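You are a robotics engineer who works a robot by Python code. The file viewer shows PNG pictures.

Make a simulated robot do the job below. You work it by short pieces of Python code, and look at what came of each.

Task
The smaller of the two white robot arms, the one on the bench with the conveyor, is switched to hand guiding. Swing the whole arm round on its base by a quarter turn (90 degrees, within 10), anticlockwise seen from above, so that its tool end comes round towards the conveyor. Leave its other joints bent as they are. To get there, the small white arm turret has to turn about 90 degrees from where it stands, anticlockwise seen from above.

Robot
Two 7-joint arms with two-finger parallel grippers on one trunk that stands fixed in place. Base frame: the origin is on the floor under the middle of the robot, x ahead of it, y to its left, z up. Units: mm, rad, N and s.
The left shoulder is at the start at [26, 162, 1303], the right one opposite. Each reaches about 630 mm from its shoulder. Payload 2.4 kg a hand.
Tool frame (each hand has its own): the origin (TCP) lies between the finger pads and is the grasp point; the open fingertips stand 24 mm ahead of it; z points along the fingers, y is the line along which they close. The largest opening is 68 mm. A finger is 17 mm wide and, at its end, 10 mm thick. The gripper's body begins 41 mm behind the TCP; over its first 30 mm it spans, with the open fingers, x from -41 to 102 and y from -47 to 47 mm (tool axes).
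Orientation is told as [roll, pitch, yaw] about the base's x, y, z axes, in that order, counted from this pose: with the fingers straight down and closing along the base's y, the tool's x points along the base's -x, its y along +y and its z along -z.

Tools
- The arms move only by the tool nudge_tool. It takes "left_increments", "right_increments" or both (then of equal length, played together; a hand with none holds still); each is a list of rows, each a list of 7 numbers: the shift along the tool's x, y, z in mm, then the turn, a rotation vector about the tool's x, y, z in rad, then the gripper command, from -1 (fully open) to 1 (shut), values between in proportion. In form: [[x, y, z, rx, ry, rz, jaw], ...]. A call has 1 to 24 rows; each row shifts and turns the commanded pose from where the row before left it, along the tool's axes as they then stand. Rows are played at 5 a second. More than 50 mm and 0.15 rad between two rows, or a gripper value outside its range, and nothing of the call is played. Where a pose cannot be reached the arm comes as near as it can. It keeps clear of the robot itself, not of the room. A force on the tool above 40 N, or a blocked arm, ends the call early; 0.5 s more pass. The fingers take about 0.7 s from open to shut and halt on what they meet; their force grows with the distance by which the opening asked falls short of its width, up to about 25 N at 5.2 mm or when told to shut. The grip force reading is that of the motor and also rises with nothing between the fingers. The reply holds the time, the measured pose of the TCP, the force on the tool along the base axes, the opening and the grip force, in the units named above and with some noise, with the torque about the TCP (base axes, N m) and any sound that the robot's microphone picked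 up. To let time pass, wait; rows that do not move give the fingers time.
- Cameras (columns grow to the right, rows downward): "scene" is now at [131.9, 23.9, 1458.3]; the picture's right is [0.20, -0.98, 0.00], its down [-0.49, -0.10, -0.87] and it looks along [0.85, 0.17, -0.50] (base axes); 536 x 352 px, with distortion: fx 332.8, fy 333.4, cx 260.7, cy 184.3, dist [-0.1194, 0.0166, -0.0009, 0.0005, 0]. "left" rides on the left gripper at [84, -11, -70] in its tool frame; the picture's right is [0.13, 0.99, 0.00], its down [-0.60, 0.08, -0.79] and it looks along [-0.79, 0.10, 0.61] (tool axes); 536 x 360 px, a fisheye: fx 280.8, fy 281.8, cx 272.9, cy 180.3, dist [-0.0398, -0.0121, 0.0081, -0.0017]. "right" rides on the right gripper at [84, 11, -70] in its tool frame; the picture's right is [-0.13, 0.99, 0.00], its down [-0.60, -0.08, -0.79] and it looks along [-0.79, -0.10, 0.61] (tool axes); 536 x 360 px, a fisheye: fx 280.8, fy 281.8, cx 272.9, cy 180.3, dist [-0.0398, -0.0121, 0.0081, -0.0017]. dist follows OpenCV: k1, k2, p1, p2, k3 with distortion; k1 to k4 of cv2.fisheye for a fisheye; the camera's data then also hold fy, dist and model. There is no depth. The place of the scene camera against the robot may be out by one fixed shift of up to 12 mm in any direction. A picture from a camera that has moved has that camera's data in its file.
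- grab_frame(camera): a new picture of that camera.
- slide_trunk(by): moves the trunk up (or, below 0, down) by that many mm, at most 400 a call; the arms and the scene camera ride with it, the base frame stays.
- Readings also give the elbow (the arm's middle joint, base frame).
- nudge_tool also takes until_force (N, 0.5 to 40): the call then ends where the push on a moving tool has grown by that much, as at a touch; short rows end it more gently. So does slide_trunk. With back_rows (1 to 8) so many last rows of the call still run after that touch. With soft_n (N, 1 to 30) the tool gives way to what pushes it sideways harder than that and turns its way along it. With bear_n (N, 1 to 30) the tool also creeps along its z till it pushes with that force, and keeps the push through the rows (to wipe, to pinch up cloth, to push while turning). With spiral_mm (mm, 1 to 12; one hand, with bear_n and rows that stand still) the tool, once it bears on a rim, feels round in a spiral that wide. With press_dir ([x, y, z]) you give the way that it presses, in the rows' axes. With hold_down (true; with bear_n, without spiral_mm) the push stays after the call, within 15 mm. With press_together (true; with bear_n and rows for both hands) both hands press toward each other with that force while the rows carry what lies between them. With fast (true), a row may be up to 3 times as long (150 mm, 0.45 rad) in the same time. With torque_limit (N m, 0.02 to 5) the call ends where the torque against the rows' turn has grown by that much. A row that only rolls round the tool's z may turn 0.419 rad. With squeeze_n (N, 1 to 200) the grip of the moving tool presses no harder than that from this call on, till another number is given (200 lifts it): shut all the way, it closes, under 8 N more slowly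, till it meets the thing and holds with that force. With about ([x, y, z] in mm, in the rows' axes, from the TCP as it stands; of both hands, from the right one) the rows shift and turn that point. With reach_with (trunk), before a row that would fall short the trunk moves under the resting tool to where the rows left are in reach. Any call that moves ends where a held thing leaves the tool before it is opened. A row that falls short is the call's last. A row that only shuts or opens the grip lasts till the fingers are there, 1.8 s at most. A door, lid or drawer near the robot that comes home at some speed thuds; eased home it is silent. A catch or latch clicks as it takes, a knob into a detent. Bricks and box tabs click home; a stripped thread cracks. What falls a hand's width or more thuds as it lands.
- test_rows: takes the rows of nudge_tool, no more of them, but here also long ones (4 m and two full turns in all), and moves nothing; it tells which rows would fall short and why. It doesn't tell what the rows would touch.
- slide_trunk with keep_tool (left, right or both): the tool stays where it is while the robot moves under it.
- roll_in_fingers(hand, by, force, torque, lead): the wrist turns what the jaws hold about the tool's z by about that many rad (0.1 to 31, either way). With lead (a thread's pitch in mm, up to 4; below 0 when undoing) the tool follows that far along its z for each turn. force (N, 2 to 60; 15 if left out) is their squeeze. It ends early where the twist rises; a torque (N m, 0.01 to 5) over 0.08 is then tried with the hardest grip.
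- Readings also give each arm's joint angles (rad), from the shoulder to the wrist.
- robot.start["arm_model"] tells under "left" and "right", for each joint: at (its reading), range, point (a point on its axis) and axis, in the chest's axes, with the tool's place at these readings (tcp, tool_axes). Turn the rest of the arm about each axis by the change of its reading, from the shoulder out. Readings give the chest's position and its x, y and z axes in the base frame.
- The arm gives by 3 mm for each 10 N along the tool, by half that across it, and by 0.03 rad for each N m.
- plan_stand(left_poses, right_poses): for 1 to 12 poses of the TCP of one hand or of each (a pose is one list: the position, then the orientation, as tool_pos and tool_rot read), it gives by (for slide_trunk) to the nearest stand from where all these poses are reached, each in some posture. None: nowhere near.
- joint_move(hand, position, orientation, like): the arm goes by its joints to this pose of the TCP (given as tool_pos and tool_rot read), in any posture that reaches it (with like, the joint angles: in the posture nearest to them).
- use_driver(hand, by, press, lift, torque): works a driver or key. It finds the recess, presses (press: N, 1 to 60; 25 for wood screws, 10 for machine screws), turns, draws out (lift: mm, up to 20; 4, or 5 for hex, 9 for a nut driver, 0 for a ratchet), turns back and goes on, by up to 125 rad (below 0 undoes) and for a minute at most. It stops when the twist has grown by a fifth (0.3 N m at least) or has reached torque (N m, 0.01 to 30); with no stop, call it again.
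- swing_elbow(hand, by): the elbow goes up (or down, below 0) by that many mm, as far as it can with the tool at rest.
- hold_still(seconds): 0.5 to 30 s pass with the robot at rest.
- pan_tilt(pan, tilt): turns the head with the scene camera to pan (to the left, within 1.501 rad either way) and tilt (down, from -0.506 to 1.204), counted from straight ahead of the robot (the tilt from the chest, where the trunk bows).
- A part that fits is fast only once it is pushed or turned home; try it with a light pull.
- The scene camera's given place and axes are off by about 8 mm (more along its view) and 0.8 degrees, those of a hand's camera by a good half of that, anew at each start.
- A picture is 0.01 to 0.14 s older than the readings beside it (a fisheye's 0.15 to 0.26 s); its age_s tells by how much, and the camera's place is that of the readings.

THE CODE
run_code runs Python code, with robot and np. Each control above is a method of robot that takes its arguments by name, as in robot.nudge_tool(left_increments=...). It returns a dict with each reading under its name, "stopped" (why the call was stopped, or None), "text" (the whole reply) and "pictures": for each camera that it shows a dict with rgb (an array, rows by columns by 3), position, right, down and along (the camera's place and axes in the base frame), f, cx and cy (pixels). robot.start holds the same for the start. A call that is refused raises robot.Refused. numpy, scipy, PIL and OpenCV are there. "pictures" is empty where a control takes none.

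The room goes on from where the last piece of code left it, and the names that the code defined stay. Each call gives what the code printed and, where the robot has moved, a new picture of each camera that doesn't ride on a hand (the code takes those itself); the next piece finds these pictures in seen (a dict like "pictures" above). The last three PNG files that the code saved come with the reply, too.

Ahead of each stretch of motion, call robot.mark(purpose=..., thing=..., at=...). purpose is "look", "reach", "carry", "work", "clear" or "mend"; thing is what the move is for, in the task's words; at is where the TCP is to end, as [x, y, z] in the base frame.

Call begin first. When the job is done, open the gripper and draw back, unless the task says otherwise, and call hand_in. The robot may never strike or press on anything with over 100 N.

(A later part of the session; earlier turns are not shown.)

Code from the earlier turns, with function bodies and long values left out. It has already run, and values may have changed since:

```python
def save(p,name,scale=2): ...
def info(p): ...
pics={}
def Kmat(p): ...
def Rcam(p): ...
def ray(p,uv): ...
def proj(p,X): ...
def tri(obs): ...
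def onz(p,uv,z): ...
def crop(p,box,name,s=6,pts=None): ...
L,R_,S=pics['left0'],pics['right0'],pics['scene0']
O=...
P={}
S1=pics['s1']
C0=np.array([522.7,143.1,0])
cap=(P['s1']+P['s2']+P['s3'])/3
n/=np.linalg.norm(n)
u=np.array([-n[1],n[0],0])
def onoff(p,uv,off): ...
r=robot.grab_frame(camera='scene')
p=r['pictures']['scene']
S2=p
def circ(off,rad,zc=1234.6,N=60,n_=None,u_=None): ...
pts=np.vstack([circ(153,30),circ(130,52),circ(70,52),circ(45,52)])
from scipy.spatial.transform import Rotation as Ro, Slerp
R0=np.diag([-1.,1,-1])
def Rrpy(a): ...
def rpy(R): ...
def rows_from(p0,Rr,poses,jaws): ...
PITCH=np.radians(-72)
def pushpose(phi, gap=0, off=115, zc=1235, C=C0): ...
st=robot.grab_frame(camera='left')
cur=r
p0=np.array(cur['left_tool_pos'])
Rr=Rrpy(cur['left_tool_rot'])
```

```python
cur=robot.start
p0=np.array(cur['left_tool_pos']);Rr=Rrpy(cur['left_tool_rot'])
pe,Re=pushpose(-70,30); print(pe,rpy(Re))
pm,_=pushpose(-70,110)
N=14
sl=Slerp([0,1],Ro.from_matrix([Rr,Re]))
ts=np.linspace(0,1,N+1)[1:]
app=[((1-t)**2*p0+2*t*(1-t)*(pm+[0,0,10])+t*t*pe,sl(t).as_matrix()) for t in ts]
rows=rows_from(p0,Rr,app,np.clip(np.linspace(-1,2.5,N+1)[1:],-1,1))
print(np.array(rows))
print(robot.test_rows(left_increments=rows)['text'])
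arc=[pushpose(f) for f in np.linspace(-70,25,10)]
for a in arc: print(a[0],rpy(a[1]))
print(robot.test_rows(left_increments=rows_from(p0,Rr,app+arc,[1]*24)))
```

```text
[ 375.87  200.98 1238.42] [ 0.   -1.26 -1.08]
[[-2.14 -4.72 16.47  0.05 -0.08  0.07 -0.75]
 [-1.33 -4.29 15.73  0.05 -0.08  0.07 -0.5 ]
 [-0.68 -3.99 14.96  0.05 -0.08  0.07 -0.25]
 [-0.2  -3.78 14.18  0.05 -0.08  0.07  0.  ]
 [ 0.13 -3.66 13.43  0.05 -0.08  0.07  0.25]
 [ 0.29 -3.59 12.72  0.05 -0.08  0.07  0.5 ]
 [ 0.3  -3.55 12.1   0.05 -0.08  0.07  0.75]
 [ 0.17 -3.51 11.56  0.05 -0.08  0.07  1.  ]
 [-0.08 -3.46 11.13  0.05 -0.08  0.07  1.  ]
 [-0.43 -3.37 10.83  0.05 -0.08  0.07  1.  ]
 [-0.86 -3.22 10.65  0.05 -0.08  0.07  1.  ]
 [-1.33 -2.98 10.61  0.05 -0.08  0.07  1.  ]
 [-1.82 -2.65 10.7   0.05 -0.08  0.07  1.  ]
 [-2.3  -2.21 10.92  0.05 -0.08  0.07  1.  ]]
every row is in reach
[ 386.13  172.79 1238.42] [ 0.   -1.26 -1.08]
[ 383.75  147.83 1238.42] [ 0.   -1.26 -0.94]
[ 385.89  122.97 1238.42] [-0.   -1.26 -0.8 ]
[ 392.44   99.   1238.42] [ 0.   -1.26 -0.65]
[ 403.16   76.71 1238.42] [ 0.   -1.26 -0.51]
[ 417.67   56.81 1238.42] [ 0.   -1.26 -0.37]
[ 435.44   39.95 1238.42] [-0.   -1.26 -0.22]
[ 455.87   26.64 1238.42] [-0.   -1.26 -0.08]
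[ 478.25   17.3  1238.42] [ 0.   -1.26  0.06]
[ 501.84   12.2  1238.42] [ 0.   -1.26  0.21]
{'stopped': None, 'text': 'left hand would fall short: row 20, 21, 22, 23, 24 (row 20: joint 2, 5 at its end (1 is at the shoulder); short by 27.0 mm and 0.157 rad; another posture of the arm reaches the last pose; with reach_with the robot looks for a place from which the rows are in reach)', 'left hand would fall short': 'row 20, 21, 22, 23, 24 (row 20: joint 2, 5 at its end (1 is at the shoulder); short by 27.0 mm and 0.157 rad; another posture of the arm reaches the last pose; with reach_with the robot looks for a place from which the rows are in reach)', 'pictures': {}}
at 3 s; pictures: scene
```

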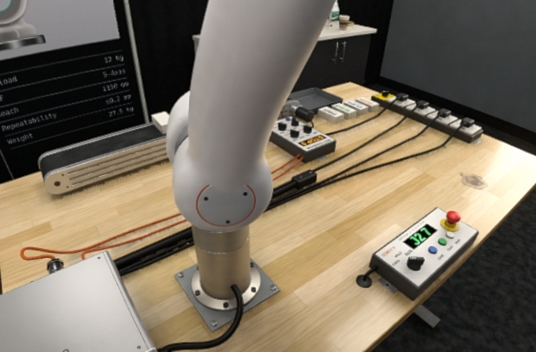

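```python
def mkpose(phi,gap,pitch,roll,h0,h1,off=115,zc=1235,C=None):
    C=C0 if C is None else C
    a=np.radians(phi);uu=np.array([np.cos(a),np.sin(a),0]);nn=np.array([uu[1],-uu[0],0])
    psi=np.radians(h0+(phi+70)*((h1-h0)/90))
    R=Rrpy([0,np.radians(pitch),psi])@Ro.from_euler('z',roll,degrees=True).as_matrix()
    tip=C+off*nn-(52+gap)*uu+[0,0,zc-4]
    return tip-24*R[:,2],R
def approach(cfg,N=12):
    pe,Re=mkpose(-70,30,*cfg);pm,_=mkpose(-70,110,*cfg)
    sl=Slerp([0,1],Ro.from_matrix([Rr,Re]))
    return [((1-t)**2*p0+2*t*(1-t)*(pm+[0,0,10])+t*t*pe,sl(t).as_matrix()) for t in np.linspace(0,1,N+1)[1:]]
for pitch in [-72,-55]:
  for roll in [-90,-45,0,45,90]:
    for h0,h1 in [(-62,8),(-55,-5)]:
        cfg=(pitch,roll,h0,h1)
        arc=[mkpose(f,0,*cfg) for f in np.linspace(-70,26,12)]
        print(cfg,robot.test_rows(left_increments=rows_from(p0,Rr,approach(cfg)+arc,[1]*24))['text'][:150])
```

```text
(-72, -90, -62, 8) left hand would fall short: row 18, 19, 20, 21, 22, 23, 24 (row 18: joint 2, 5 at its end (1 is at the shoulder); short by 5.0 mm and 0.035 rad; anoth
(-72, -90, -55, -5) left hand would fall short: row 19, 20, 21, 22, 23, 24 (row 19: joint 2, 5 at its end (1 is at the shoulder); short by 19.0 mm and 0.087 rad; another 
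(-72, -45, -62, 8) left hand would fall short: row 18, 19, 20, 21, 22, 23, 24 (row 18: joint 2, 5 at its end (1 is at the shoulder); short by 5.0 mm and 0.035 rad; anoth
(-72, -45, -55, -5) left hand would fall short: row 19, 20, 21, 22, 23, 24 (row 19: joint 2, 5 at its end (1 is at the shoulder); short by 19.0 mm and 0.087 rad; another 
(-72, 0, -62, 8) left hand would fall short: row 18, 19, 20, 21, 22, 23, 24 (row 18: joint 2, 5 at its end (1 is at the shoulder); short by 5.0 mm and 0.035 rad; anoth
(-72, 0, -55, -5) left hand would fall short: row 19, 20, 21, 22, 23, 24 (row 19: joint 2, 5 at its end (1 is at the shoulder); short by 19.0 mm and 0.07 rad; another p
(-72, 45, -62, 8) left hand would fall short: row 18, 19, 20, 21, 22, 23, 24 (row 18: joint 2, 5 at its end (1 is at the shoulder); short by 6.0 mm and 0.035 rad; anoth
(-72, 45, -55, -5) every row is in reach
(-72, 90, -62, 8) every row is in reach
(-72, 90, -55, -5) every row is in reach
(-55, -90, -62, 8) left hand would fall short: row 21, 22, 23, 24 (row 21: joint 1, 2, 7 at its end (1 is at the shoulder); short by 18.0 mm and 0.105 rad; another postu
(-55, -90, -55, -5) left hand would fall short: row 22, 23, 24 (row 22: joint 1, 2 at its end (1 is at the shoulder); short by 20.0 mm and 0.087 rad; another posture of t
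(-55, -45, -62, 8) left hand would fall short: row 21, 22, 23, 24 (row 21: joint 1, 2 at its end (1 is at the shoulder); short by 14.0 mm and 0.087 rad; another posture 
(-55, -45, -55, -5) left hand would fall short: row 22, 23, 24 (row 22: joint 1, 2 at its end (1 is at the shoulder); short by 21.0 mm and 0.087 rad; another posture of t
(-55, 0, -62, 8) left hand would fall short: row 21, 22, 23, 24 (row 21: joint 1, 2 at its end (1 is at the shoulder); short by 14.0 mm and 0.087 rad; another posture 
(-55, 0, -55, -5) left hand would fall short: row 22, 23, 24 (row 22: joint 1, 2 at its end (1 is at the shoulder); short by 20.0 mm and 0.087 rad; another posture of t
(-55, 45, -62, 8) left hand would fall short: row 21, 22, 23, 24 (row 21: joint 1, 2 at its end (1 is at the shoulder); short by 14.0 mm and 0.07 rad; another posture o
(-55, 45, -55, -5) left hand would fall short: row 22, 23, 24 (row 22: joint 1, 2 at its end (1 is at the shoulder); short by 20.0 mm and 0.087 rad; another posture of t
(-55, 90, -62, 8) left hand would fall short: row 21, 22, 23, 24 (row 21: joint 1, 2 at its end (1 is at the shoulder); short by 14.0 mm and 0.07 rad; another posture o
(-55, 90, -55, -5) left hand would fall short: row 22, 23, 24 (row 22: joint 1, 2 at its end (1 is at the shoulder); short by 20.0 mm and 0.087 rad; another posture of t
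at 3 s; pictures: scene
```

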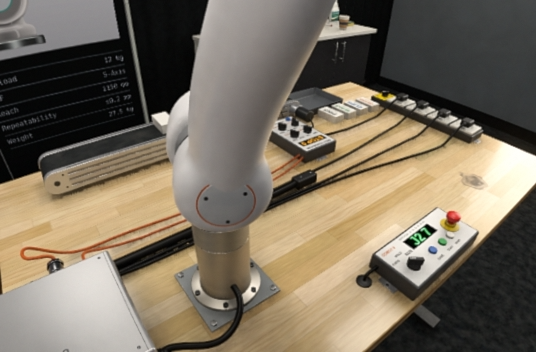

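```python
AM=robot.start['arm_model']
def fk(side,q,rd=None):
    rd=cur if rd is None else rd
    m=AM[side];R=np.eye(3);t=np.zeros(3);pts=[]
    for i in range(7):
        p=np.array(m['point'][i]);a=np.array(m['axis'][i]);a/=np.linalg.norm(a)
        pts.append(R@p+t)
        Q=Ro.from_rotvec(a*(q[i]-m['at'][i])).as_matrix()
        t=t+R@(p-Q@p);R=R@Q
    Cx=np.array(rd['chest axes']).T;cp=np.array(rd['chest position'])
    return Cx@(R@np.array(m['tcp'])+t)+cp, Cx@R@np.array(m['tool_axes']).T, np.array(pts)@Cx.T+cp
q0=np.array(cur['left_joint angles']);print(fk('left',q0))
from scipy.optimize import least_squares
lim=np.array(AM['left']['range'])
def ik(pose,qs,w=2.0,wl=0):
    def f(q):
        p,R,_=fk('left',q);m=(q-lim.mean(1))/(lim[:,1]-lim[:,0])*2
        return np.r_[p-pose[0],300*Ro.from_matrix(R.T@pose[1]).as_rotvec(),w*(q-qs),wl*m**3]
    s=least_squares(f,np.clip(qs,lim[:,0]+1e-3,lim[:,1]-1e-3),bounds=(lim[:,0],lim[:,1]));return s.x,np.linalg.norm(s.fun[:6])
for cfg in [(-72,0,-62,8),(-85,0,-62,8)]:
    q=q0.copy();print(cfg)
    for ps in approach(cfg)+[mkpose(f,0,*cfg) for f in np.linspace(-70,26,12)]:
        q,e=ik(ps,q,2,1);print(q,round(e,1),fk('left',q)[2][3])
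for pitch in [-78,-85,-90]:
  for roll in [0,30,60,90]:
    for h0,h1 in [(-62,8),(-55,-5)]:
        cfg=(pitch,roll,h0,h1)
        arc=[mkpose(f,0,*cfg) for f in np.linspace(-70,26,12)]
        print(cfg,robot.test_rows(left_increments=rows_from(p0,Rr,approach(cfg)+arc,[1]*24))['text'][:150])
```

```text
(array([ 327.79,  305.23, 1369.15]), array([[-1., -0.,  0.],
       [-0.,  1.,  0.],
       [-0.,  0., -1.]]), array([[  25.93,  100.  , 1303.48],
       [  25.94,  161.2 , 1303.48],
       [  46.55,  211.76, 1350.01],
       [ 118.49,  318.62, 1460.15],
       [ 184.66,  328.58, 1494.77],
       [ 327.35,  304.96, 1535.24],
       [ 327.51,  305.08, 1480.21]]))
(-72, 0, -62, 8)
[-0.39  2.26  0.66  1.35  2.2  -1.71  0.14] 0.0 [ 110.84  335.45 1446.03]
[-0.36  2.15  0.67  1.48  2.17 -1.59  0.13] 0.0 [  99.7   352.23 1429.82]
[-0.35  2.05  0.67  1.59  2.14 -1.48  0.09] 0.0 [  90.47  366.13 1411.79]
[-0.35  1.95  0.68  1.68  2.11 -1.38  0.04] 0.0 [  82.77  377.22 1392.91]
[-0.35  1.86  0.67  1.75  2.09 -1.28 -0.04] 0.0 [  76.35  385.55 1374.33]
[-0.37  1.79  0.67  1.81  2.09 -1.17 -0.13] 0.0 [  71.08  391.31 1357.36]
[-0.4   1.73  0.66  1.84  2.12 -1.07 -0.26] 0.0 [  67.1   394.88 1343.38]
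[-0.45  1.69  0.64  1.86  2.19 -0.96 -0.42] 0.0 [  64.86  396.73 1333.49]
[-0.51  1.68  0.63  1.87  2.31 -0.85 -0.62] 0.0 [  65.18  397.28 1328.29]
[-0.6   1.69  0.64  1.85  2.49 -0.76 -0.88] 0.0 [  69.02  396.73 1327.15]
[-0.73  1.72  0.69  1.83  2.72 -0.71 -1.18] 0.0 [  77.    395.07 1327.71]
[-1.09  1.74  1.    1.79  2.86 -0.72 -1.41] 0.1 [  87.54  393.33 1317.95]
[-1.15  1.81  1.06  1.83  2.86 -0.62 -1.38] 0.9 [ 104.82  387.73 1322.24]
[-1.04  1.82  0.93  1.99  2.76 -0.35 -1.22] 0.0 [ 102.13  388.12 1327.85]
[-0.84  1.9   0.7   2.13  2.68 -0.07 -1.05] 0.0 [ 110.93  381.65 1348.95]
[-0.73  2.08  0.54  2.23  2.74  0.24 -0.96] 0.0 [ 130.94  363.18 1381.39]
[-0.72  2.29  0.5   2.28  2.85  0.51 -0.88] 0.0 [ 155.73  333.41 1410.19]
[-0.68  2.57  0.4   2.28  2.86  0.73 -0.61] 6.8 [ 177.48  282.75 1445.44]
[-0.77  2.57  0.44  2.23  2.86  0.82 -0.62] 38.4 [ 190.42  281.94 1431.  ]
[-0.89  2.57  0.51  2.17  2.86  0.91 -0.64] 68.6 [ 204.92  280.68 1411.11]
[-1.11  2.57  0.66  2.07  2.86  1.05 -0.74] 96.2 [ 224.88  277.8  1372.17]
[-1.15  2.57  0.69  2.02  2.86  1.08 -0.74] 121.8 [ 227.42  277.39 1365.09]
[-1.15  2.57  0.68  1.97  2.86  1.08 -0.7 ] 148.9 [ 227.39  277.56 1364.9 ]
[-1.15  2.57  0.67  1.91  2.86  1.07 -0.67] 176.3 [ 227.34  277.76 1364.67]
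(-85, 0, -62, 8)
[-0.38  2.24  0.65  1.36  2.2  -1.7   0.15] 0.0 [ 108.3   338.06 1444.3 ]
[-0.34  2.12  0.66  1.51  2.16 -1.57  0.14] 0.0 [  94.96  357.   1425.1 ]
[-0.32  1.99  0.67  1.63  2.12 -1.45  0.11] 0.0 [  83.86  372.46 1403.01]
[-0.31  1.88  0.67  1.73  2.08 -1.33  0.06] 0.0 [  74.54  384.32 1379.3 ]
[-0.32  1.77  0.66  1.81  2.06 -1.22 -0.02] 0.0 [  66.63  392.52 1355.7 ]
[-0.33  1.68  0.64  1.86  2.06 -1.11 -0.13] 0.0 [  59.93  397.38 1334.35]
[-0.35  1.61  0.61  1.89  2.11 -0.99 -0.28] 0.0 [  54.65  399.68 1317.39]
[-0.37  1.57  0.55  1.9   2.21 -0.86 -0.49] 0.0 [  51.61  400.41 1306.76]
[-0.4   1.57  0.48  1.89  2.42 -0.74 -0.78] 0.0 [  52.28  400.36 1304.88]
[-0.55  1.63  0.49  1.86  2.77 -0.66 -1.19] 0.1 [  59.22  399.33 1312.15]
[ 0.25  1.26 -0.11  1.82  2.41 -0.83 -1.05] 0.1 [  68.53  387.71 1234.38]
[ 0.3   1.09 -0.1   1.76  2.39 -0.92 -1.17] 0.0 [  81.5   371.89 1201.43]
[ 0.4   1.02 -0.2   1.79  2.27 -0.86 -1.08] 0.0 [  96.83  362.54 1192.44]
[ 0.34  1.07 -0.24  1.98  2.12 -0.6  -0.91] 0.0 [  87.27  368.15 1197.16]
[ 0.39  1.12 -0.38  2.12  1.73 -0.36 -0.5 ] 0.1 [  88.98  372.36 1206.89]
[ 0.32  0.84 -0.23  2.22  1.08 -0.59 -0.03] 0.1 [  97.43  335.42 1153.71]
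[ 0.33  0.62 -0.24  2.28  0.71 -0.78  0.14] 0.0 [ 110.09  294.26 1121.52]
[ 0.36  0.43 -0.3   2.29  0.42 -0.91  0.22] 0.0 [ 122.32  252.99 1103.03]
[ 0.39  0.26 -0.37  2.25  0.15 -1.    0.28] 0.0 [ 132.57  214.18 1094.38]
[ 0.43  0.13 -0.44  2.17 -0.1  -1.04  0.33] 0.0 [ 141.63  180.49 1093.38]
[ 0.48  0.02 -0.49  2.05 -0.32 -1.06  0.42] 0.0 [ 151.56  153.58 1098.39]
[ 0.55 -0.06 -0.54  1.9  -0.52 -1.08  0.55] 0.0 [ 164.09  133.58 1108.41]
[ 0.64 -0.12 -0.58  1.72 -0.68 -1.12  0.7 ] 0.0 [ 179.52  119.04 1123.09]
[ 0.75 -0.16 -0.62  1.52 -0.8  -1.17  0.86] 0.0 [ 196.63  107.37 1142.63]
(-78, 0, -62, 8) left hand would fall short: row 12, 13, 19, 20, 21, 22, 23, 24 (row 12: joint 1, 5 at its end (1 is at the shoulder); short by 8.0 mm and 0.087 rad; a
(-78, 0, -55, -5) every row is in reach
(-78, 30, -62, 8) every row is in reach
(-78, 30, -55, -5) every row is in reach
(-78, 60, -62, 8) every row is in reach
(-78, 60, -55, -5) every row is in reach
(-78, 90, -62, 8) every row is in reach
(-78, 90, -55, -5) every row is in reach
(-85, 0, -62, 8) every row is in reach
(-85, 0, -55, -5) every row is in reach
(-85, 30, -62, 8) every row is in reach
(-85, 30, -55, -5) every row is in reach
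(-85, 60, -62, 8) every row is in reach
(-85, 60, -55, -5) every row is in reach
(-85, 90, -62, 8) every row is in reach
(-85, 90, -55, -5) every row is in reach
(-90, 0, -62, 8) every row is in reach
(-90, 0, -55, -5) every row is in reach
(-90, 30, -62, 8) every row is in reach
(-90, 30, -55, -5) every row is in reach
(-90, 60, -62, 8) every row is in reach
(-90, 60, -55, -5) every row is in reach
(-90, 90, -62, 8) every row is in reach
(-90, 90, -55, -5) every row is in reach
at 3 s; pictures: scene
```

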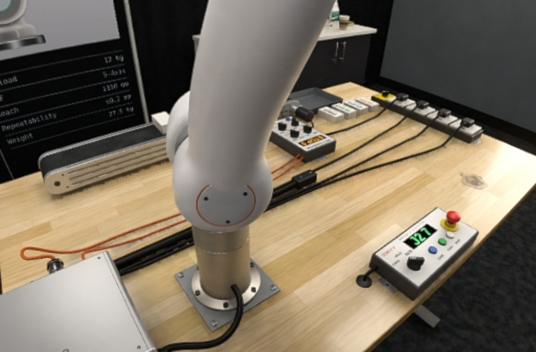

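```python
X,e=tri([(L,(277,52)),(R_,(447.7,54)),(S,(111.5,293))]);print(X,e)
for uv in [(107,251),(158,351),(0,290)]: print(onz(S2,uv,X[2]))
robot.mark(purpose="look",thing="room to the left of the small white arm",at=[334,308,1368])
cur=robot.pan_tilt(pan=0.9,tilt=0.62)
r=robot.grab_frame(camera='scene'); p=r['pictures']['scene']; pics['s3']=p; save(p,'a.png')
```

```text
[ 440.62  328.1  1043.76] [array([ 0.3, -0.1]), array([ 1.6, -0.2]), array([2.8, 0.2])]
[ 458.04  327.32 1043.76]
[ 310.41  176.32 1043.76]
[ 348.29  457.65 1043.76]
at 4 s; pictures: scene, a.png
```

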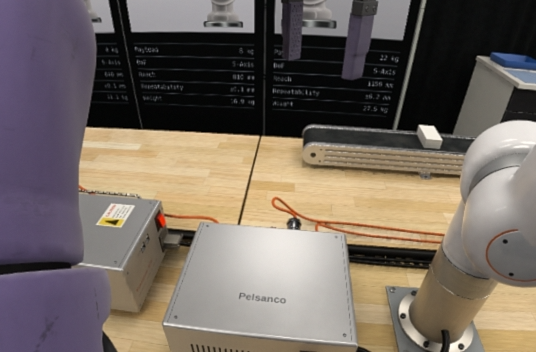

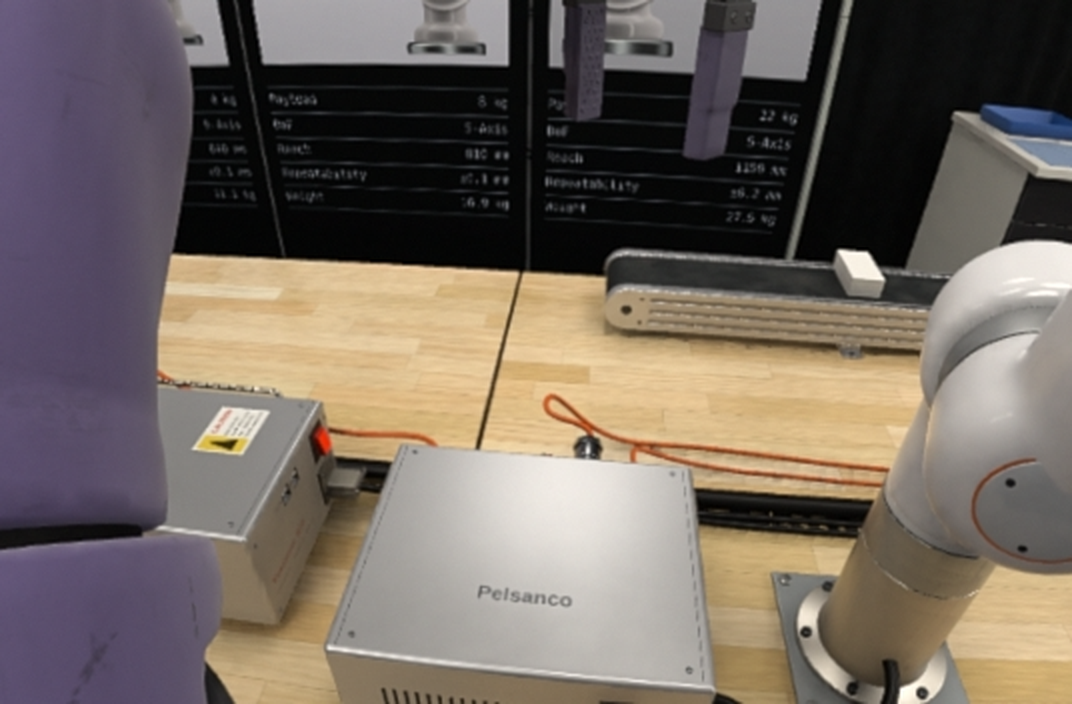

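```python
S3=pics['s3']
def dark(p,uv,w=3):
    g=p['rgb'].astype(float).mean(2);x,y=int(round(uv[0])),int(round(uv[1]))
    for _ in range(2):
        a=g[y-w:y+w+1,x-w:x+w+1];k=np.clip(0.5*(np.median(a)+a.min())+5-a,0,None)
        yy,xx=np.mgrid[y-w:y+w+1,x-w:x+w+1];c=np.array([(k*xx).sum(),(k*yy).sum()])/k.sum();x,y=int(round(c[0])),int(round(c[1]))
    return c
O2={k:list(v) for k,v in O.items()}
for k,uv in dict(A=(213.5,322.5),B=(272.8,287),C=(180,274.3),f1=(225.3,304.3),f2=(253,289),f3=(197,292.4),s1=(227.3,221.3),s2=(205.3,198),s3=(244.6,193.3)).items(): O2[k].append((S2,uv))
for k,uv in dict(f3=(416.5,316),f1=(426,344.5),s1=(511,274),s2=(505,241.3)).items(): O2[k].append((S3,dark(S3,uv)))
def adj(p,x):
    Rc=Rcam(p);Rn=Rc@Ro.from_rotvec(x[3:]).as_matrix();q=dict(p);q['position']=p['position']+Rc@x[:3];q['right'],q['down'],q['along']=Rn.T;return q
def capscrews(cx,cy,phi,off,zc,rs,th):
    a=np.radians(phi);uu=np.array([np.cos(a),np.sin(a),0]);nn=np.array([uu[1],-uu[0],0])
    return {k:np.array([cx,cy,zc])+off*nn+rs*(np.cos(np.radians(t+th))*uu+np.sin(np.radians(t+th))*np.array([0,0,1])) for k,t in dict(s1=-90,s2=150,s3=30).items()}
def model(m):
    cx,cy,zp,rp,ap,zf,rf,af,phi,off,zc,rs,th=m;D={}
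    for k,t in dict(A=180,B=270,C=90).items(): D[k]=np.array([cx+rp*np.cos(np.radians(t+ap)),cy+rp*np.sin(np.radians(t+ap)),zp])
    for k,t in dict(f1=0,f2=60,f3=-60,f4=-120,f5=120).items(): D[k]=np.array([cx+rf*np.cos(np.radians(t+af)),cy+rf*np.sin(np.radians(t+af)),zf])
    D.update(capscrews(cx,cy,phi,off,zc,rs,th));return D
def res(x):
    D=model(x[18:]);o=[]
    for k,v in O2.items():
        for p,uv in v:
            i=0 if p is L else 1 if p is R_ else 2
            o+=list((proj(adj(p,x[6*i:6*i+6]),D[k])[0]-uv)/0.4)
    sg=np.r_[[2.7]*3,[.0047]*3,[2.7]*3,[.0047]*3,[5,5,7],[.008]*3]
    return np.r_[o,x[:18]/sg]
x0=np.r_[np.zeros(18),523,143,922,90,0,931,58,194,-70,153,1235,23,5]
s=least_squares(res,x0,loss='soft_l1',x_scale='jac');BA=s.x;print(BA[18:],BA[:18],np.sqrt(np.mean(s.fun**2)))
print(np.sqrt(np.diag(np.linalg.inv(s.jac.T@s.jac)))[18:])
for uv in [(163,325),(357,346)]: print(onz(adj(S3,BA[12:18]),uv,1044))
```

```text
[ 519.36  144.59  934.     89.      0.14  942.5    58.02  193.7   -70.12
  150.93 1237.81   21.49    0.67] [ 0.16  1.9  -1.59 -0.   -0.   -0.    2.03 -0.47  0.7  -0.    0.01  0.
 -5.68  2.   11.65  0.    0.01 -0.01] 2.0382149428526324
[5.17 2.18 6.35 1.   0.27 6.23 0.68 0.32 0.44 2.68 3.08 0.23 0.41]
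[ 140.17  357.89 1044.  ]
[ 316.96  181.24 1044.  ]
at 4 s; pictures: none, as the robot has not moved
```

```python
C0=np.array([520.5,144,0])
cfg=(-85,0,-60,4,113,1242)
p0=np.array(cur['left_tool_pos']);Rr=Rrpy(cur['left_tool_rot'])
N=14
app=approach(cfg,N)
rows=rows_from(p0,Rr,app,np.clip(np.linspace(-1,2.5,N+1)[1:],-1,1))
print(np.linalg.norm(np.array(rows)[:,3:6],axis=1).max())
arc=[mkpose(f,0,*cfg) for f in np.linspace(-70,26,10)]
t=robot.test_rows(left_increments=rows_from(p0,Rr,app+arc,[1]*24))['text'];print(t)
if t.startswith('every'):
    robot.mark(purpose="reach",thing="shoulder housing on the small white arm turret",at=[float(v) for v in app[-1][0]])
    robot.pan_tilt(pan=0.15,tilt=0.62)
    cur=robot.nudge_tool(left_increments=rows);print(cur['text']);cmd=app[-1];print(cmd[0],rpy(cmd[1]))
    for c in ['left','scene']:
        p=robot.grab_frame(camera=c)['pictures'][c];pics[c+'4']=p;save(p,c+'.png')
```

```text
0.1255100066444448
every row is in reach
time_s: 9.6
left_tool_pos: [372.7, 202.7, 1239.7]
left_tool_rot: [0.043, -1.48, -1.089]
left_force: [0.0, -0.1, 0.3]
left_torque: [0.02, 0.01, 0.01]
left_opening: 0.2
left_grip_force: 17.6
left_joint angles: [0.222, 0.963, 0.096, 1.843, 2.173, -0.981, -0.99]
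left_elbow: [74.8, 358.2, 1177.6]
right_tool_pos: [276.9, -34.9, 1471.1]
right_tool_rot: [0.001, 0.0, -0.002]
right_force: [0.2, -0.3, -0.5]
right_torque: [-0.03, -0.02, -0.02]
right_opening: 67.9
right_grip_force: 0.0
right_joint angles: [2.796, 0.094, -2.149, 0.965, -0.401, 2.007, -2.367]
right_elbow: [125.1, -162.7, 1524.2]
left joints allow a turn about the tool's z of: [2.094, -4.363]
trunk travel left (down, up): [-516.0, 333.0]
chest position: [10.7, 1.0, 1303.9]
chest axes: [[0.9996, -0.0001, -0.0295], [0.0, 1.0, -0.0016], [0.0295, 0.0016, 0.9996]]
head pan, tilt: [0.152, 0.618]
[ 374.31  203.11 1240.09] [-0.   -1.48 -1.05]
at 10 s; pictures: scene, left.png, scene.png
```

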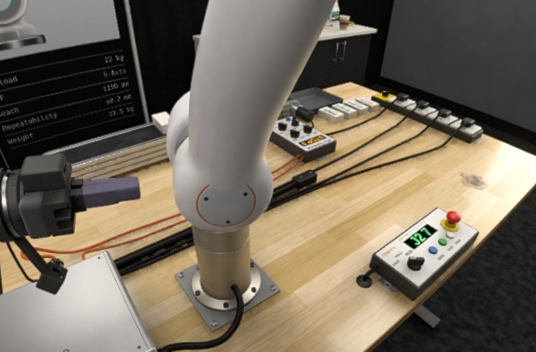

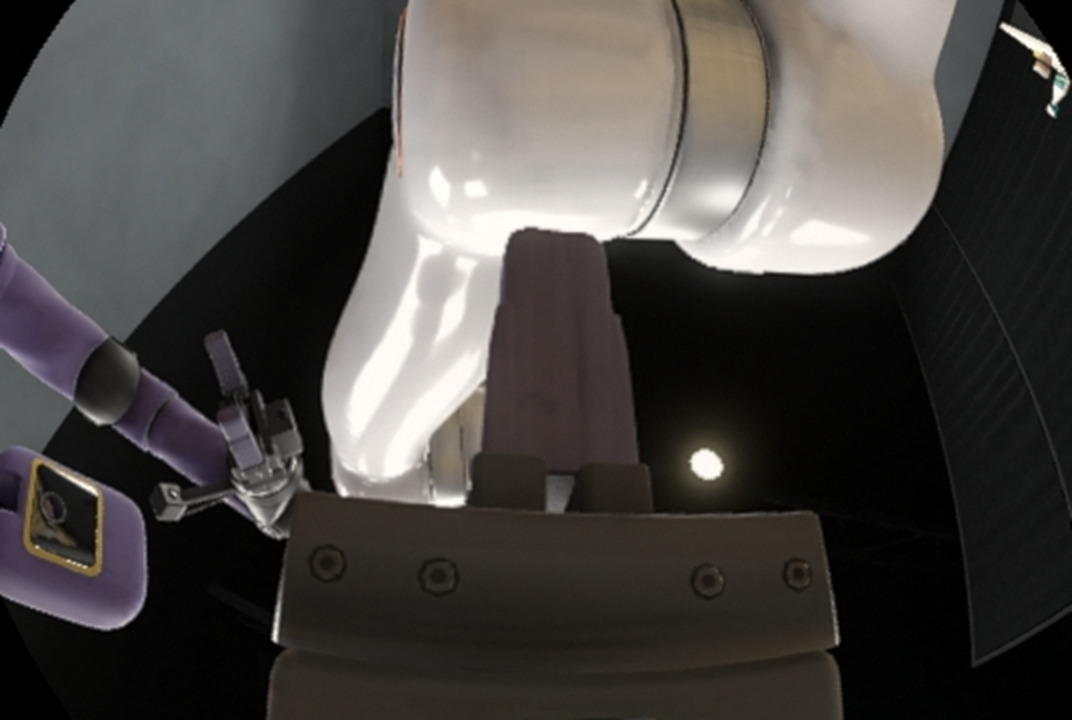

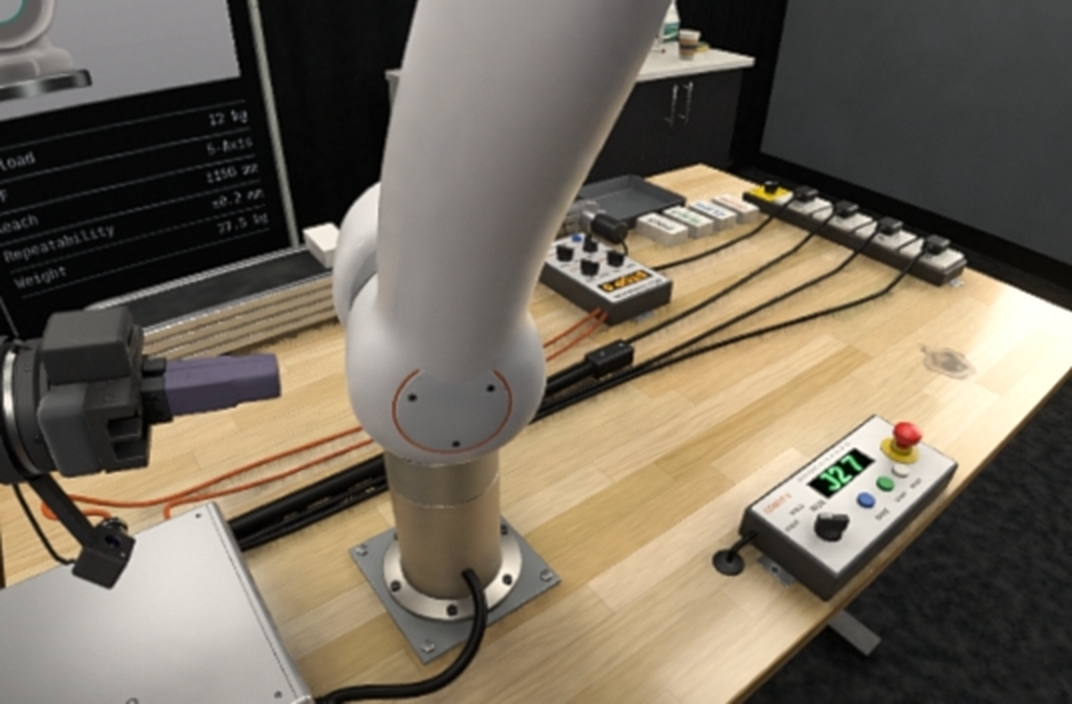

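```python
L4=pics['left4'];S4=pics['scene4']
pts=np.vstack([circ(151,28,1237.5),circ(130,52,1237.5),circ(76,51,1237.5),circ(48,51,1237.5)])
cp=mkpose(-70,0,*cfg);tip=cp[0]+24*cp[1][:,2]
pn=np.array(cur['left_tool_pos']);Rn=Rrpy(cur['left_tool_rot'])
tips=np.array([pn+Rn@[a,b,24] for a in(-8.5,8.5) for b in(-10,10)])
crop(L4,(160,0,480,200),'a.png',3,proj(L4,np.vstack([pts,tip,tips])))
crop(S4,(70,110,290,260),'b.png',5,proj(adj(S4,BA[12:18]),np.vstack([pts,tip,tips])))
q=np.array(cur['left_joint angles'])
for f in np.linspace(-70,26,9):
    q,e=ik(mkpose(f,0,*cfg),q,2,1);el=fk('left',q)[2][3];print(f,q,round(e,1),el,np.hypot(max(0,498-el[0]-el[1])/1.414,el[2]-1044))
```

```text
-70.0 [ 0.35  0.91 -0.03  1.84  2.07 -0.94 -0.92] 0.0 [  97.93  348.7  1171.36] 132.43877539296656
-58.0 [ 0.28  0.93 -0.09  2.06  1.78 -0.67 -0.62] 0.0 [  87.69  351.41 1170.05] 132.75607092083013
-46.0 [ 0.29  0.74 -0.09  2.21  1.2  -0.73 -0.18] 0.0 [  97.13  319.82 1137.47] 109.64654505935431
-34.0 [ 0.32  0.49 -0.15  2.29  0.74 -0.89  0.03] 0.0 [ 113.4   270.42 1108.01] 103.04421169111401
-22.0 [ 0.37  0.28 -0.26  2.28  0.36 -1.01  0.13] 0.0 [ 127.76  220.37 1093.9 ] 117.15281434086167
-10.0 [ 0.41  0.1  -0.36  2.2   0.03 -1.05  0.21] 0.0 [ 139.17  176.69 1091.97] 137.45350492929416
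2.0 [ 0.48 -0.03 -0.43  2.05 -0.27 -1.05  0.32] 0.0 [ 151.25  143.48 1099.05] 153.93993911316716
14.0 [ 0.57 -0.12 -0.49  1.86 -0.53 -1.06  0.5 ] 0.0 [ 167.51  121.29 1113.26] 163.35761041926332
26.0 [ 0.69 -0.17 -0.54  1.61 -0.72 -1.1   0.71] 0.0 [ 188.26  107.35 1134.42] 169.29677273401884
at 10 s; pictures: a.png, b.png
```

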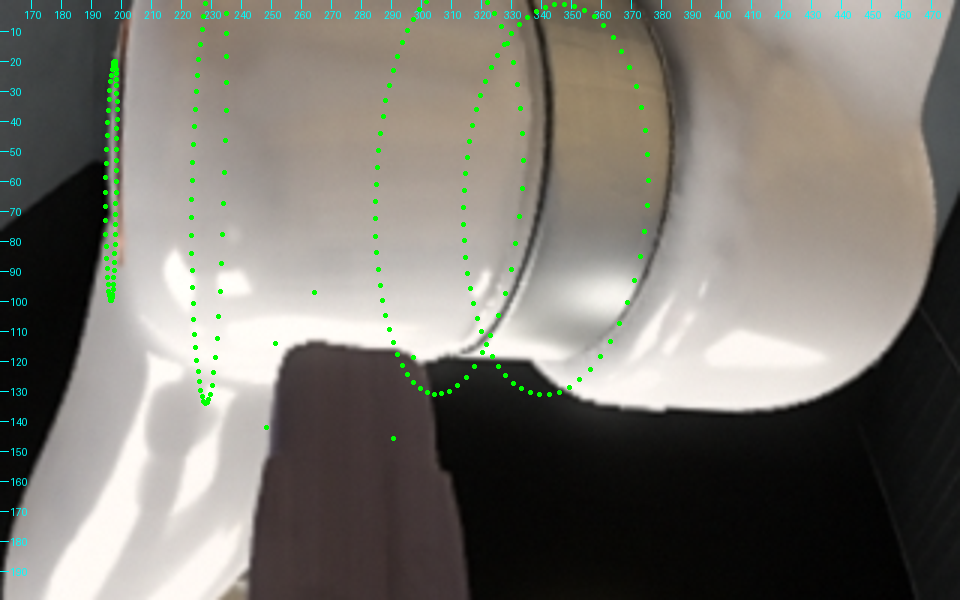

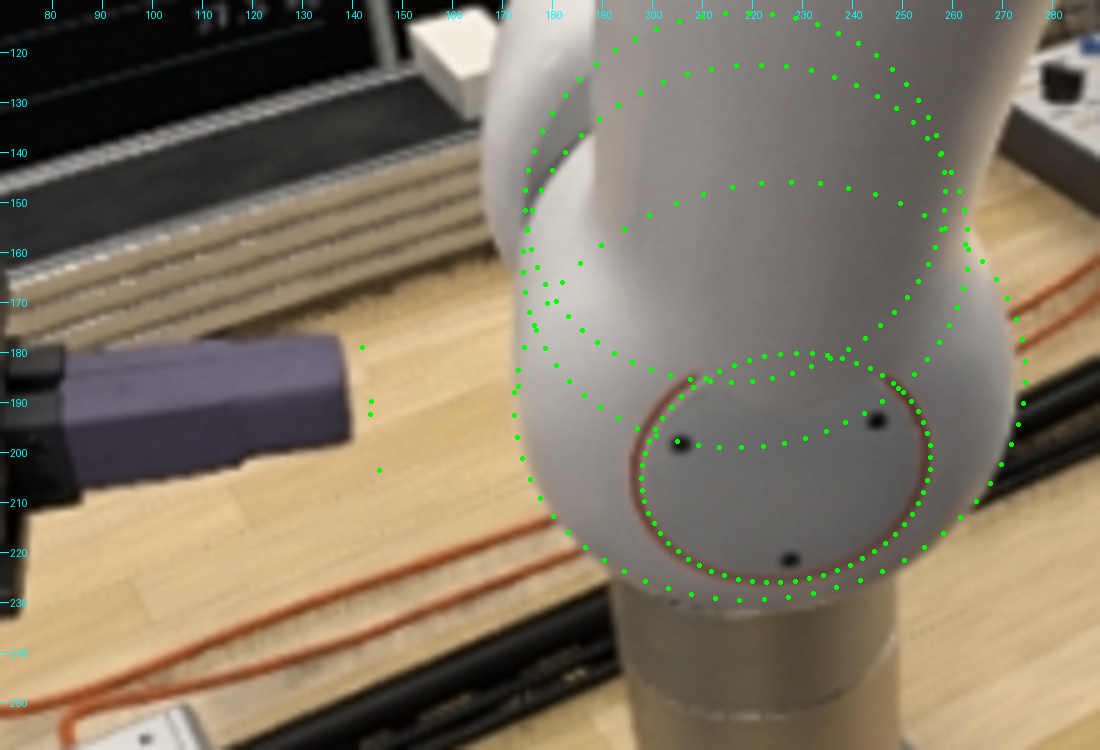

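```python
r1_4=[(160+X/3-.5,Y/3-.5) for X,Y in [(531,2),(545,60),(549,130),(543,200),(522,280),(490,335),(465,352)]]
r2_4=[(160+X/3-.5,Y/3-.5) for X,Y in [(645,2),(665,60),(672,130),(665,200),(640,270),(610,320)]]
r1_0=[(X/5-.5,30+Y/5-.5) for X,Y in [(641,410),(625,470),(590,530),(530,595),(460,650),(400,682),(360,689),(338,682)]]
r2_0=[(X/5-.5,30+Y/5-.5) for X,Y in [(698,520),(670,590),(620,660),(560,715),(490,758)]]
def ringres(p,pts,cx,cy,phi,off,zc,rad):
    a=np.radians(phi);uu=np.array([np.cos(a),np.sin(a),0]);nn=np.array([uu[1],-uu[0],0]);t=np.linspace(0,2*np.pi,361)
    c=proj(p,np.array([cx,cy,zc])+off*nn+np.outer(rad*np.cos(t),uu)+np.outer(rad*np.sin(t),[0,0,1]));o=[]
    for q_ in np.array(pts):
        i=min(np.argmin(np.linalg.norm(c-q_,axis=1)),359);d=c[i+1]-c[i];d/=np.linalg.norm(d);e=q_-c[i];o.append(d[0]*e[1]-d[1]*e[0])
    return np.array(o)
def res2(x):
    b=res(x[:31]);m=x[18:31];o1,o2,ra,rb=x[31:35];o=[b]
    for p,a1,a2 in [(L,r1_0,r2_0),(L4,r1_4,r2_4)]:
        pp=adj(p,x[:6]);o+=[ringres(pp,a1,m[0],m[1],m[8],o1,m[10],ra)/.5,ringres(pp,a2,m[0],m[1],m[8],o2,m[10],rb)/.5]
    return np.concatenate(o)
s=least_squares(res2,np.r_[BA,74,46,50,50],loss='soft_l1',x_scale='jac');BA2=s.x;print(BA2[18:],BA2[:18]);print(s.fun*.4)
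print(np.sqrt(np.diag(np.linalg.inv(s.jac.T@s.jac)))[18:])
print(proj(adj(S4,BA2[12:18]),tips),proj(adj(L4,BA2[:6]),tips))
```

```text
[ 531.33  146.94  918.58   91.33    0.01  927.36   59.55  193.6   -70.35
  156.38 1231.05   21.89    0.71   76.26   47.75   50.96   49.89] [ 7.05  3.39  1.97 -0.   -0.    0.    1.2   0.14  1.98 -0.    0.    0.01
 -5.7   3.51 15.16  0.    0.01 -0.01]
[-0.06 -0.13  0.02 -0.01 -0.2   0.05 -0.05 -0.11  0.18  0.24  0.1  -0.06
 -0.23 -0.09  0.24 -0.01 -0.24  0.21  0.05  0.25  0.   -0.06 -0.04  0.15
  0.15 -0.07  0.1   0.16  0.04  0.14  0.03  0.46 -0.05  0.48 -0.11 -0.01
  0.32  0.03  0.22 -0.06 -0.01  0.18  0.1   0.09  0.13 -0.2   0.01 -0.24
 -7.96 -1.63 -0.16 -0.34  1.32  0.14  0.1  -0.4  -0.39  0.04 -0.29  0.12
 -0.05  0.22 -0.01 -0.16 -0.09 -0.16  0.    0.06 -0.04  0.05 -0.05  0.16
 -0.    0.23  0.05 -0.14  0.01  0.01  0.16 -0.21 -0.06 -0.05  0.05 -0.08
  1.04  0.5   0.29 -0.29 -0.32  0.08  0.18  0.02  0.29 -0.28  0.28  0.44
 -0.46  0.28  0.87  0.17  0.39 -0.36 -0.81 -0.07  0.58  0.39 -0.06 -0.27
 -0.35 -0.   -0.26 -0.12  0.22  0.13  0.34 -0.39 -0.33 -0.13  0.18  0.41
  0.32  0.26  2.57  1.01  0.17 -0.33 -1.45 -1.26]
[2.94 2.29 3.5  0.68 0.25 3.42 0.48 0.31 0.37 2.35 1.45 0.17 0.4  2.34
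 2.69 0.7  2.18]
[[141.99 188.58]
 [140.22 177.68]
 [143.74 202.48]
 [141.9  191.26]] [[234.14 133.46]
 [276.76 137.06]
 [235.42 104.69]
 [282.18 108.88]]
at 10 s; pictures: none, as the robot has not moved
```

```python
O2['f4']=O2['f4'][:1];O2['f5']=O2['f5'][:1]
st0=robot.start
def res3(x):
    o=[res2(x)]
    o.append((proj(adj(L4,x[:6]),pn+Rn@[8,0,23.5])[0]-[275.5,114.5])/[1,3])
    o.append((proj(adj(S4,x[12:18]),pn+Rn@[0,0,23.5])[0]-[138.7,187.3])/1.5)
    pr=np.array(st0['right_tool_pos']);Rq=Rrpy(st0['right_tool_rot'])
    t=proj(adj(R_,x[6:12]),[pr+Rq@[8,-39,23.5],pr+Rq@[8,39,23.5]])
    o.append((t.mean(0)-[(188+372.5)/2,(129.5+111.5)/2])/[2,3])
    return np.concatenate(o)
s=least_squares(res3,BA2,loss='soft_l1',f_scale=3,x_scale='jac');BA3=s.x;print(BA3[18:],BA3[:18]);print(s.fun[-6:],np.sqrt(np.mean(s.fun**2)))
print(np.sqrt(np.diag(np.linalg.inv(s.jac.T@s.jac)))[18:])
```

```text
[ 526.3   141.33  923.81   90.17   -0.36  932.05   58.36  193.17  -70.45
  153.94 1230.83   21.67    0.5    75.85   47.58   51.28   50.25] [ 0.94  1.42  2.96 -0.   -0.01  0.01 -2.61 -2.55  2.88 -0.    0.    0.01
 -2.66  7.11 14.82  0.01  0.01 -0.  ]
[-1.05 -0.86 -0.72  0.45 -0.35  0.76] 1.9419545670132166
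[2.11 1.25 2.67 0.52 0.2  2.59 0.39 0.28 0.3  1.9  0.74 0.15 0.37 1.99
 2.14 0.56 1.34]
at 10 s; pictures: none, as the robot has not moved
```

```python
C0=np.array([525.5,141.5,0])
cfg=(-85,0,-60,4,116,1238)
pc=mkpose(-70,3,*cfg)
poses=[(cmd[0]+(pc[0]-cmd[0])*t,pc[1]) for t in (.25,.5,.75,1)]+[mkpose(f,0,*cfg) for f in np.arange(-70,-49,2)]
rows=rows_from(cmd[0],cmd[1],poses,[1]*24)
print(robot.test_rows(left_increments=rows)['text'])
robot.mark(purpose="work",thing="small white arm turret",at=[float(v) for v in mkpose(20,0,*cfg)[0]])
cur=robot.nudge_tool(left_increments=rows,until_force=35);print(cur['text']);cmd=poses[-1];print(cmd[0],rpy(cmd[1]))
for c in ['left','scene']:
    p=robot.grab_frame(camera=c)['pictures'][c];pics[c+'5']=p;save(p,c+'.png')
```

```text
every row is in reach
time_s: 13.5
left_tool_pos: [386.7, 125.5, 1235.3]
left_tool_rot: [0.025, -1.487, -0.826]
left_force: [-4.6, 7.4, 2.9]
left_torque: [-0.12, -0.06, -0.11]
left_opening: 0.2
left_grip_force: 17.9
left_joint angles: [0.361, 1.038, -0.325, 2.183, 1.367, -0.412, -0.185]
left_elbow: [91.0, 364.5, 1190.3]
right_tool_pos: [277.0, -37.5, 1469.9]
right_tool_rot: [0.002, 0.002, -0.004]
right_force: [0.2, 0.2, -0.2]
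right_torque: [-0.01, 0.02, -0.01]
right_opening: 67.9
right_grip_force: 0.0
right_joint angles: [2.787, 0.103, -2.152, 0.962, -0.408, 2.009, -2.377]
right_elbow: [128.1, -165.0, 1519.6]
left joints allow a turn about the tool's z of: [5.76, -3.84]
trunk travel left (down, up): [-516.0, 333.0]
chest position: [9.8, 3.6, 1303.3]
chest axes: [[0.9996, -0.0009, -0.0281], [0.0008, 1.0, -0.0029], [0.0281, 0.0029, 0.9996]]
head pan, tilt: [0.152, 0.618]
[ 386.54  123.9  1236.09] [ 0.   -1.48 -0.8 ]
at 14 s; pictures: scene, left.png, scene.png
```

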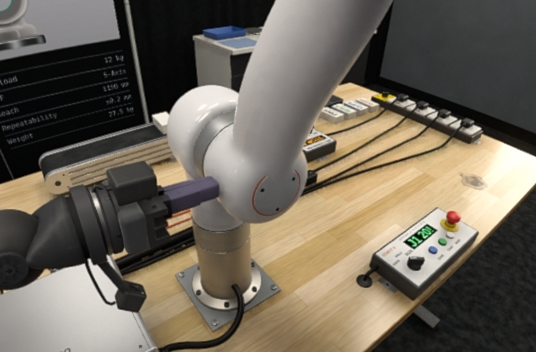

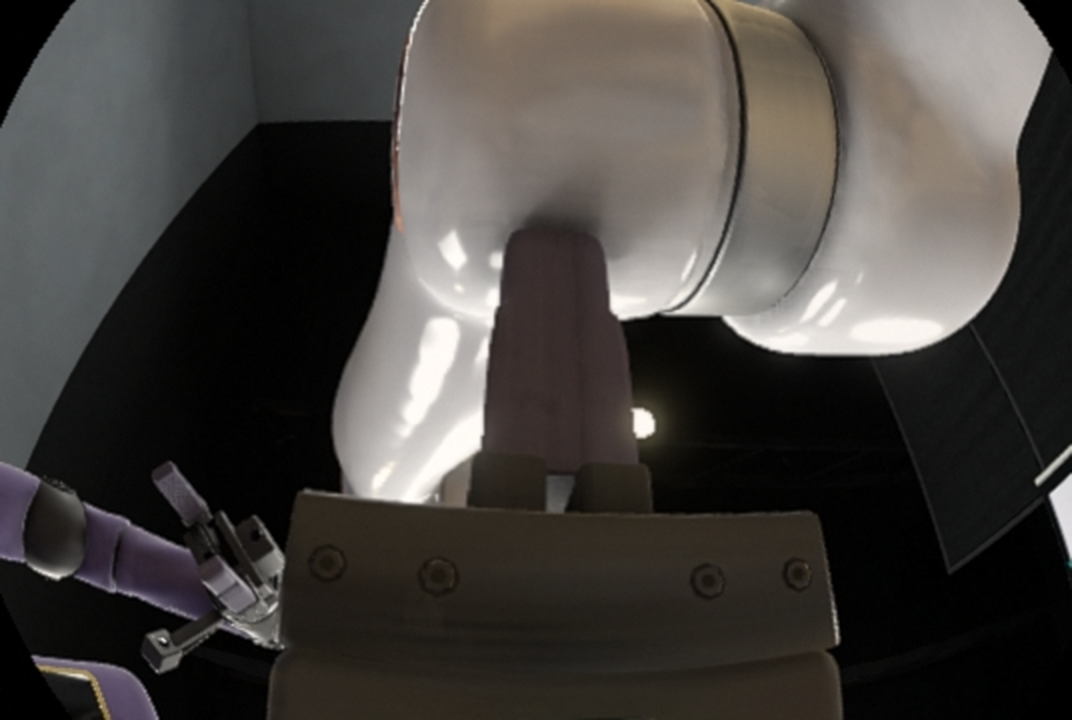

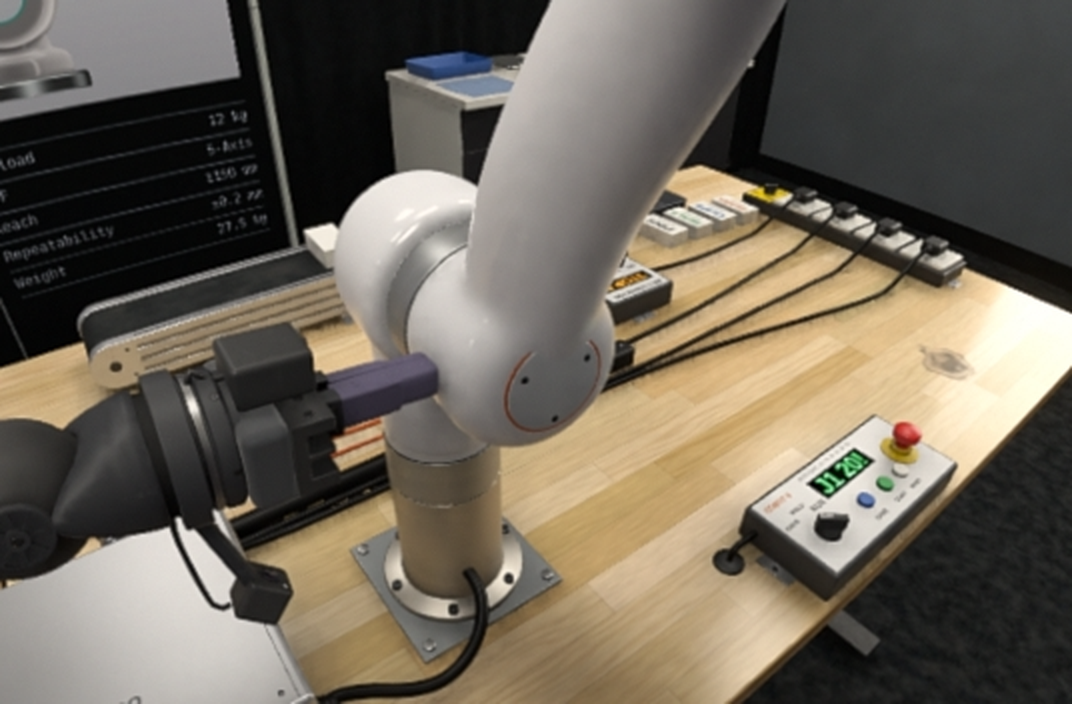

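```python
steps=np.r_[2,[3.2]*20,2,1.3,.7];phis=-50+np.cumsum(steps);print(phis)
poses=[mkpose(f,0,*cfg) for f in phis]
rows=rows_from(cmd[0],cmd[1],poses,[1]*24)
t=robot.test_rows(left_increments=rows)['text'];print(t)
if t.startswith('every'):
    cur=robot.nudge_tool(left_increments=rows,until_force=25);print(cur['text']);cmd=poses[-1];print(cmd[0],rpy(cmd[1]))
    for c in ['left','right','scene']:
        p=robot.grab_frame(camera=c)['pictures'][c];pics[c+'6']=p;save(p,c+'.png')
```

```text
[-48.  -44.8 -41.6 -38.4 -35.2 -32.  -28.8 -25.6 -22.4 -19.2 -16.  -12.8
  -9.6  -6.4  -3.2   0.    3.2   6.4   9.6  12.8  16.   18.   19.3  20. ]
every row is in reach
time_s: 20.7
left_tool_pos: [487.4, 13.8, 1236.3]
left_tool_rot: [-0.031, -1.488, 0.111]
left_force: [-11.6, 2.5, -1.1]
left_torque: [-0.02, -0.02, 0.17]
left_opening: 0.2
left_grip_force: 17.5
left_joint angles: [0.604, -0.197, -0.499, 1.712, -0.693, -1.04, 0.599]
left_elbow: [173.3, 101.9, 1120.7]
right_tool_pos: [274.4, -36.9, 1470.1]
right_tool_rot: [0.001, 0.0, -0.002]
right_force: [-0.5, 0.9, -0.2]
right_torque: [0.02, -0.04, 0.0]
right_opening: 67.9
right_grip_force: 0.1
right_joint angles: [2.782, 0.086, -2.149, 0.948, -0.407, 2.011, -2.372]
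right_elbow: [127.5, -161.7, 1522.8]
left joints allow a turn about the tool's z of: [5.411, -0.349]
trunk travel left (down, up): [-516.0, 333.0]
chest position: [7.3, -0.6, 1304.3]
chest axes: [[0.9997, 0.0, -0.0264], [0.0, 1.0, -0.0004], [0.0264, 0.0004, 0.9997]]
head pan, tilt: [0.152, 0.618]
[ 492.46   13.04 1236.09] [ 0.   -1.48  0.07]
at 21 s; pictures: scene, left.png, right.png, scene.png
```

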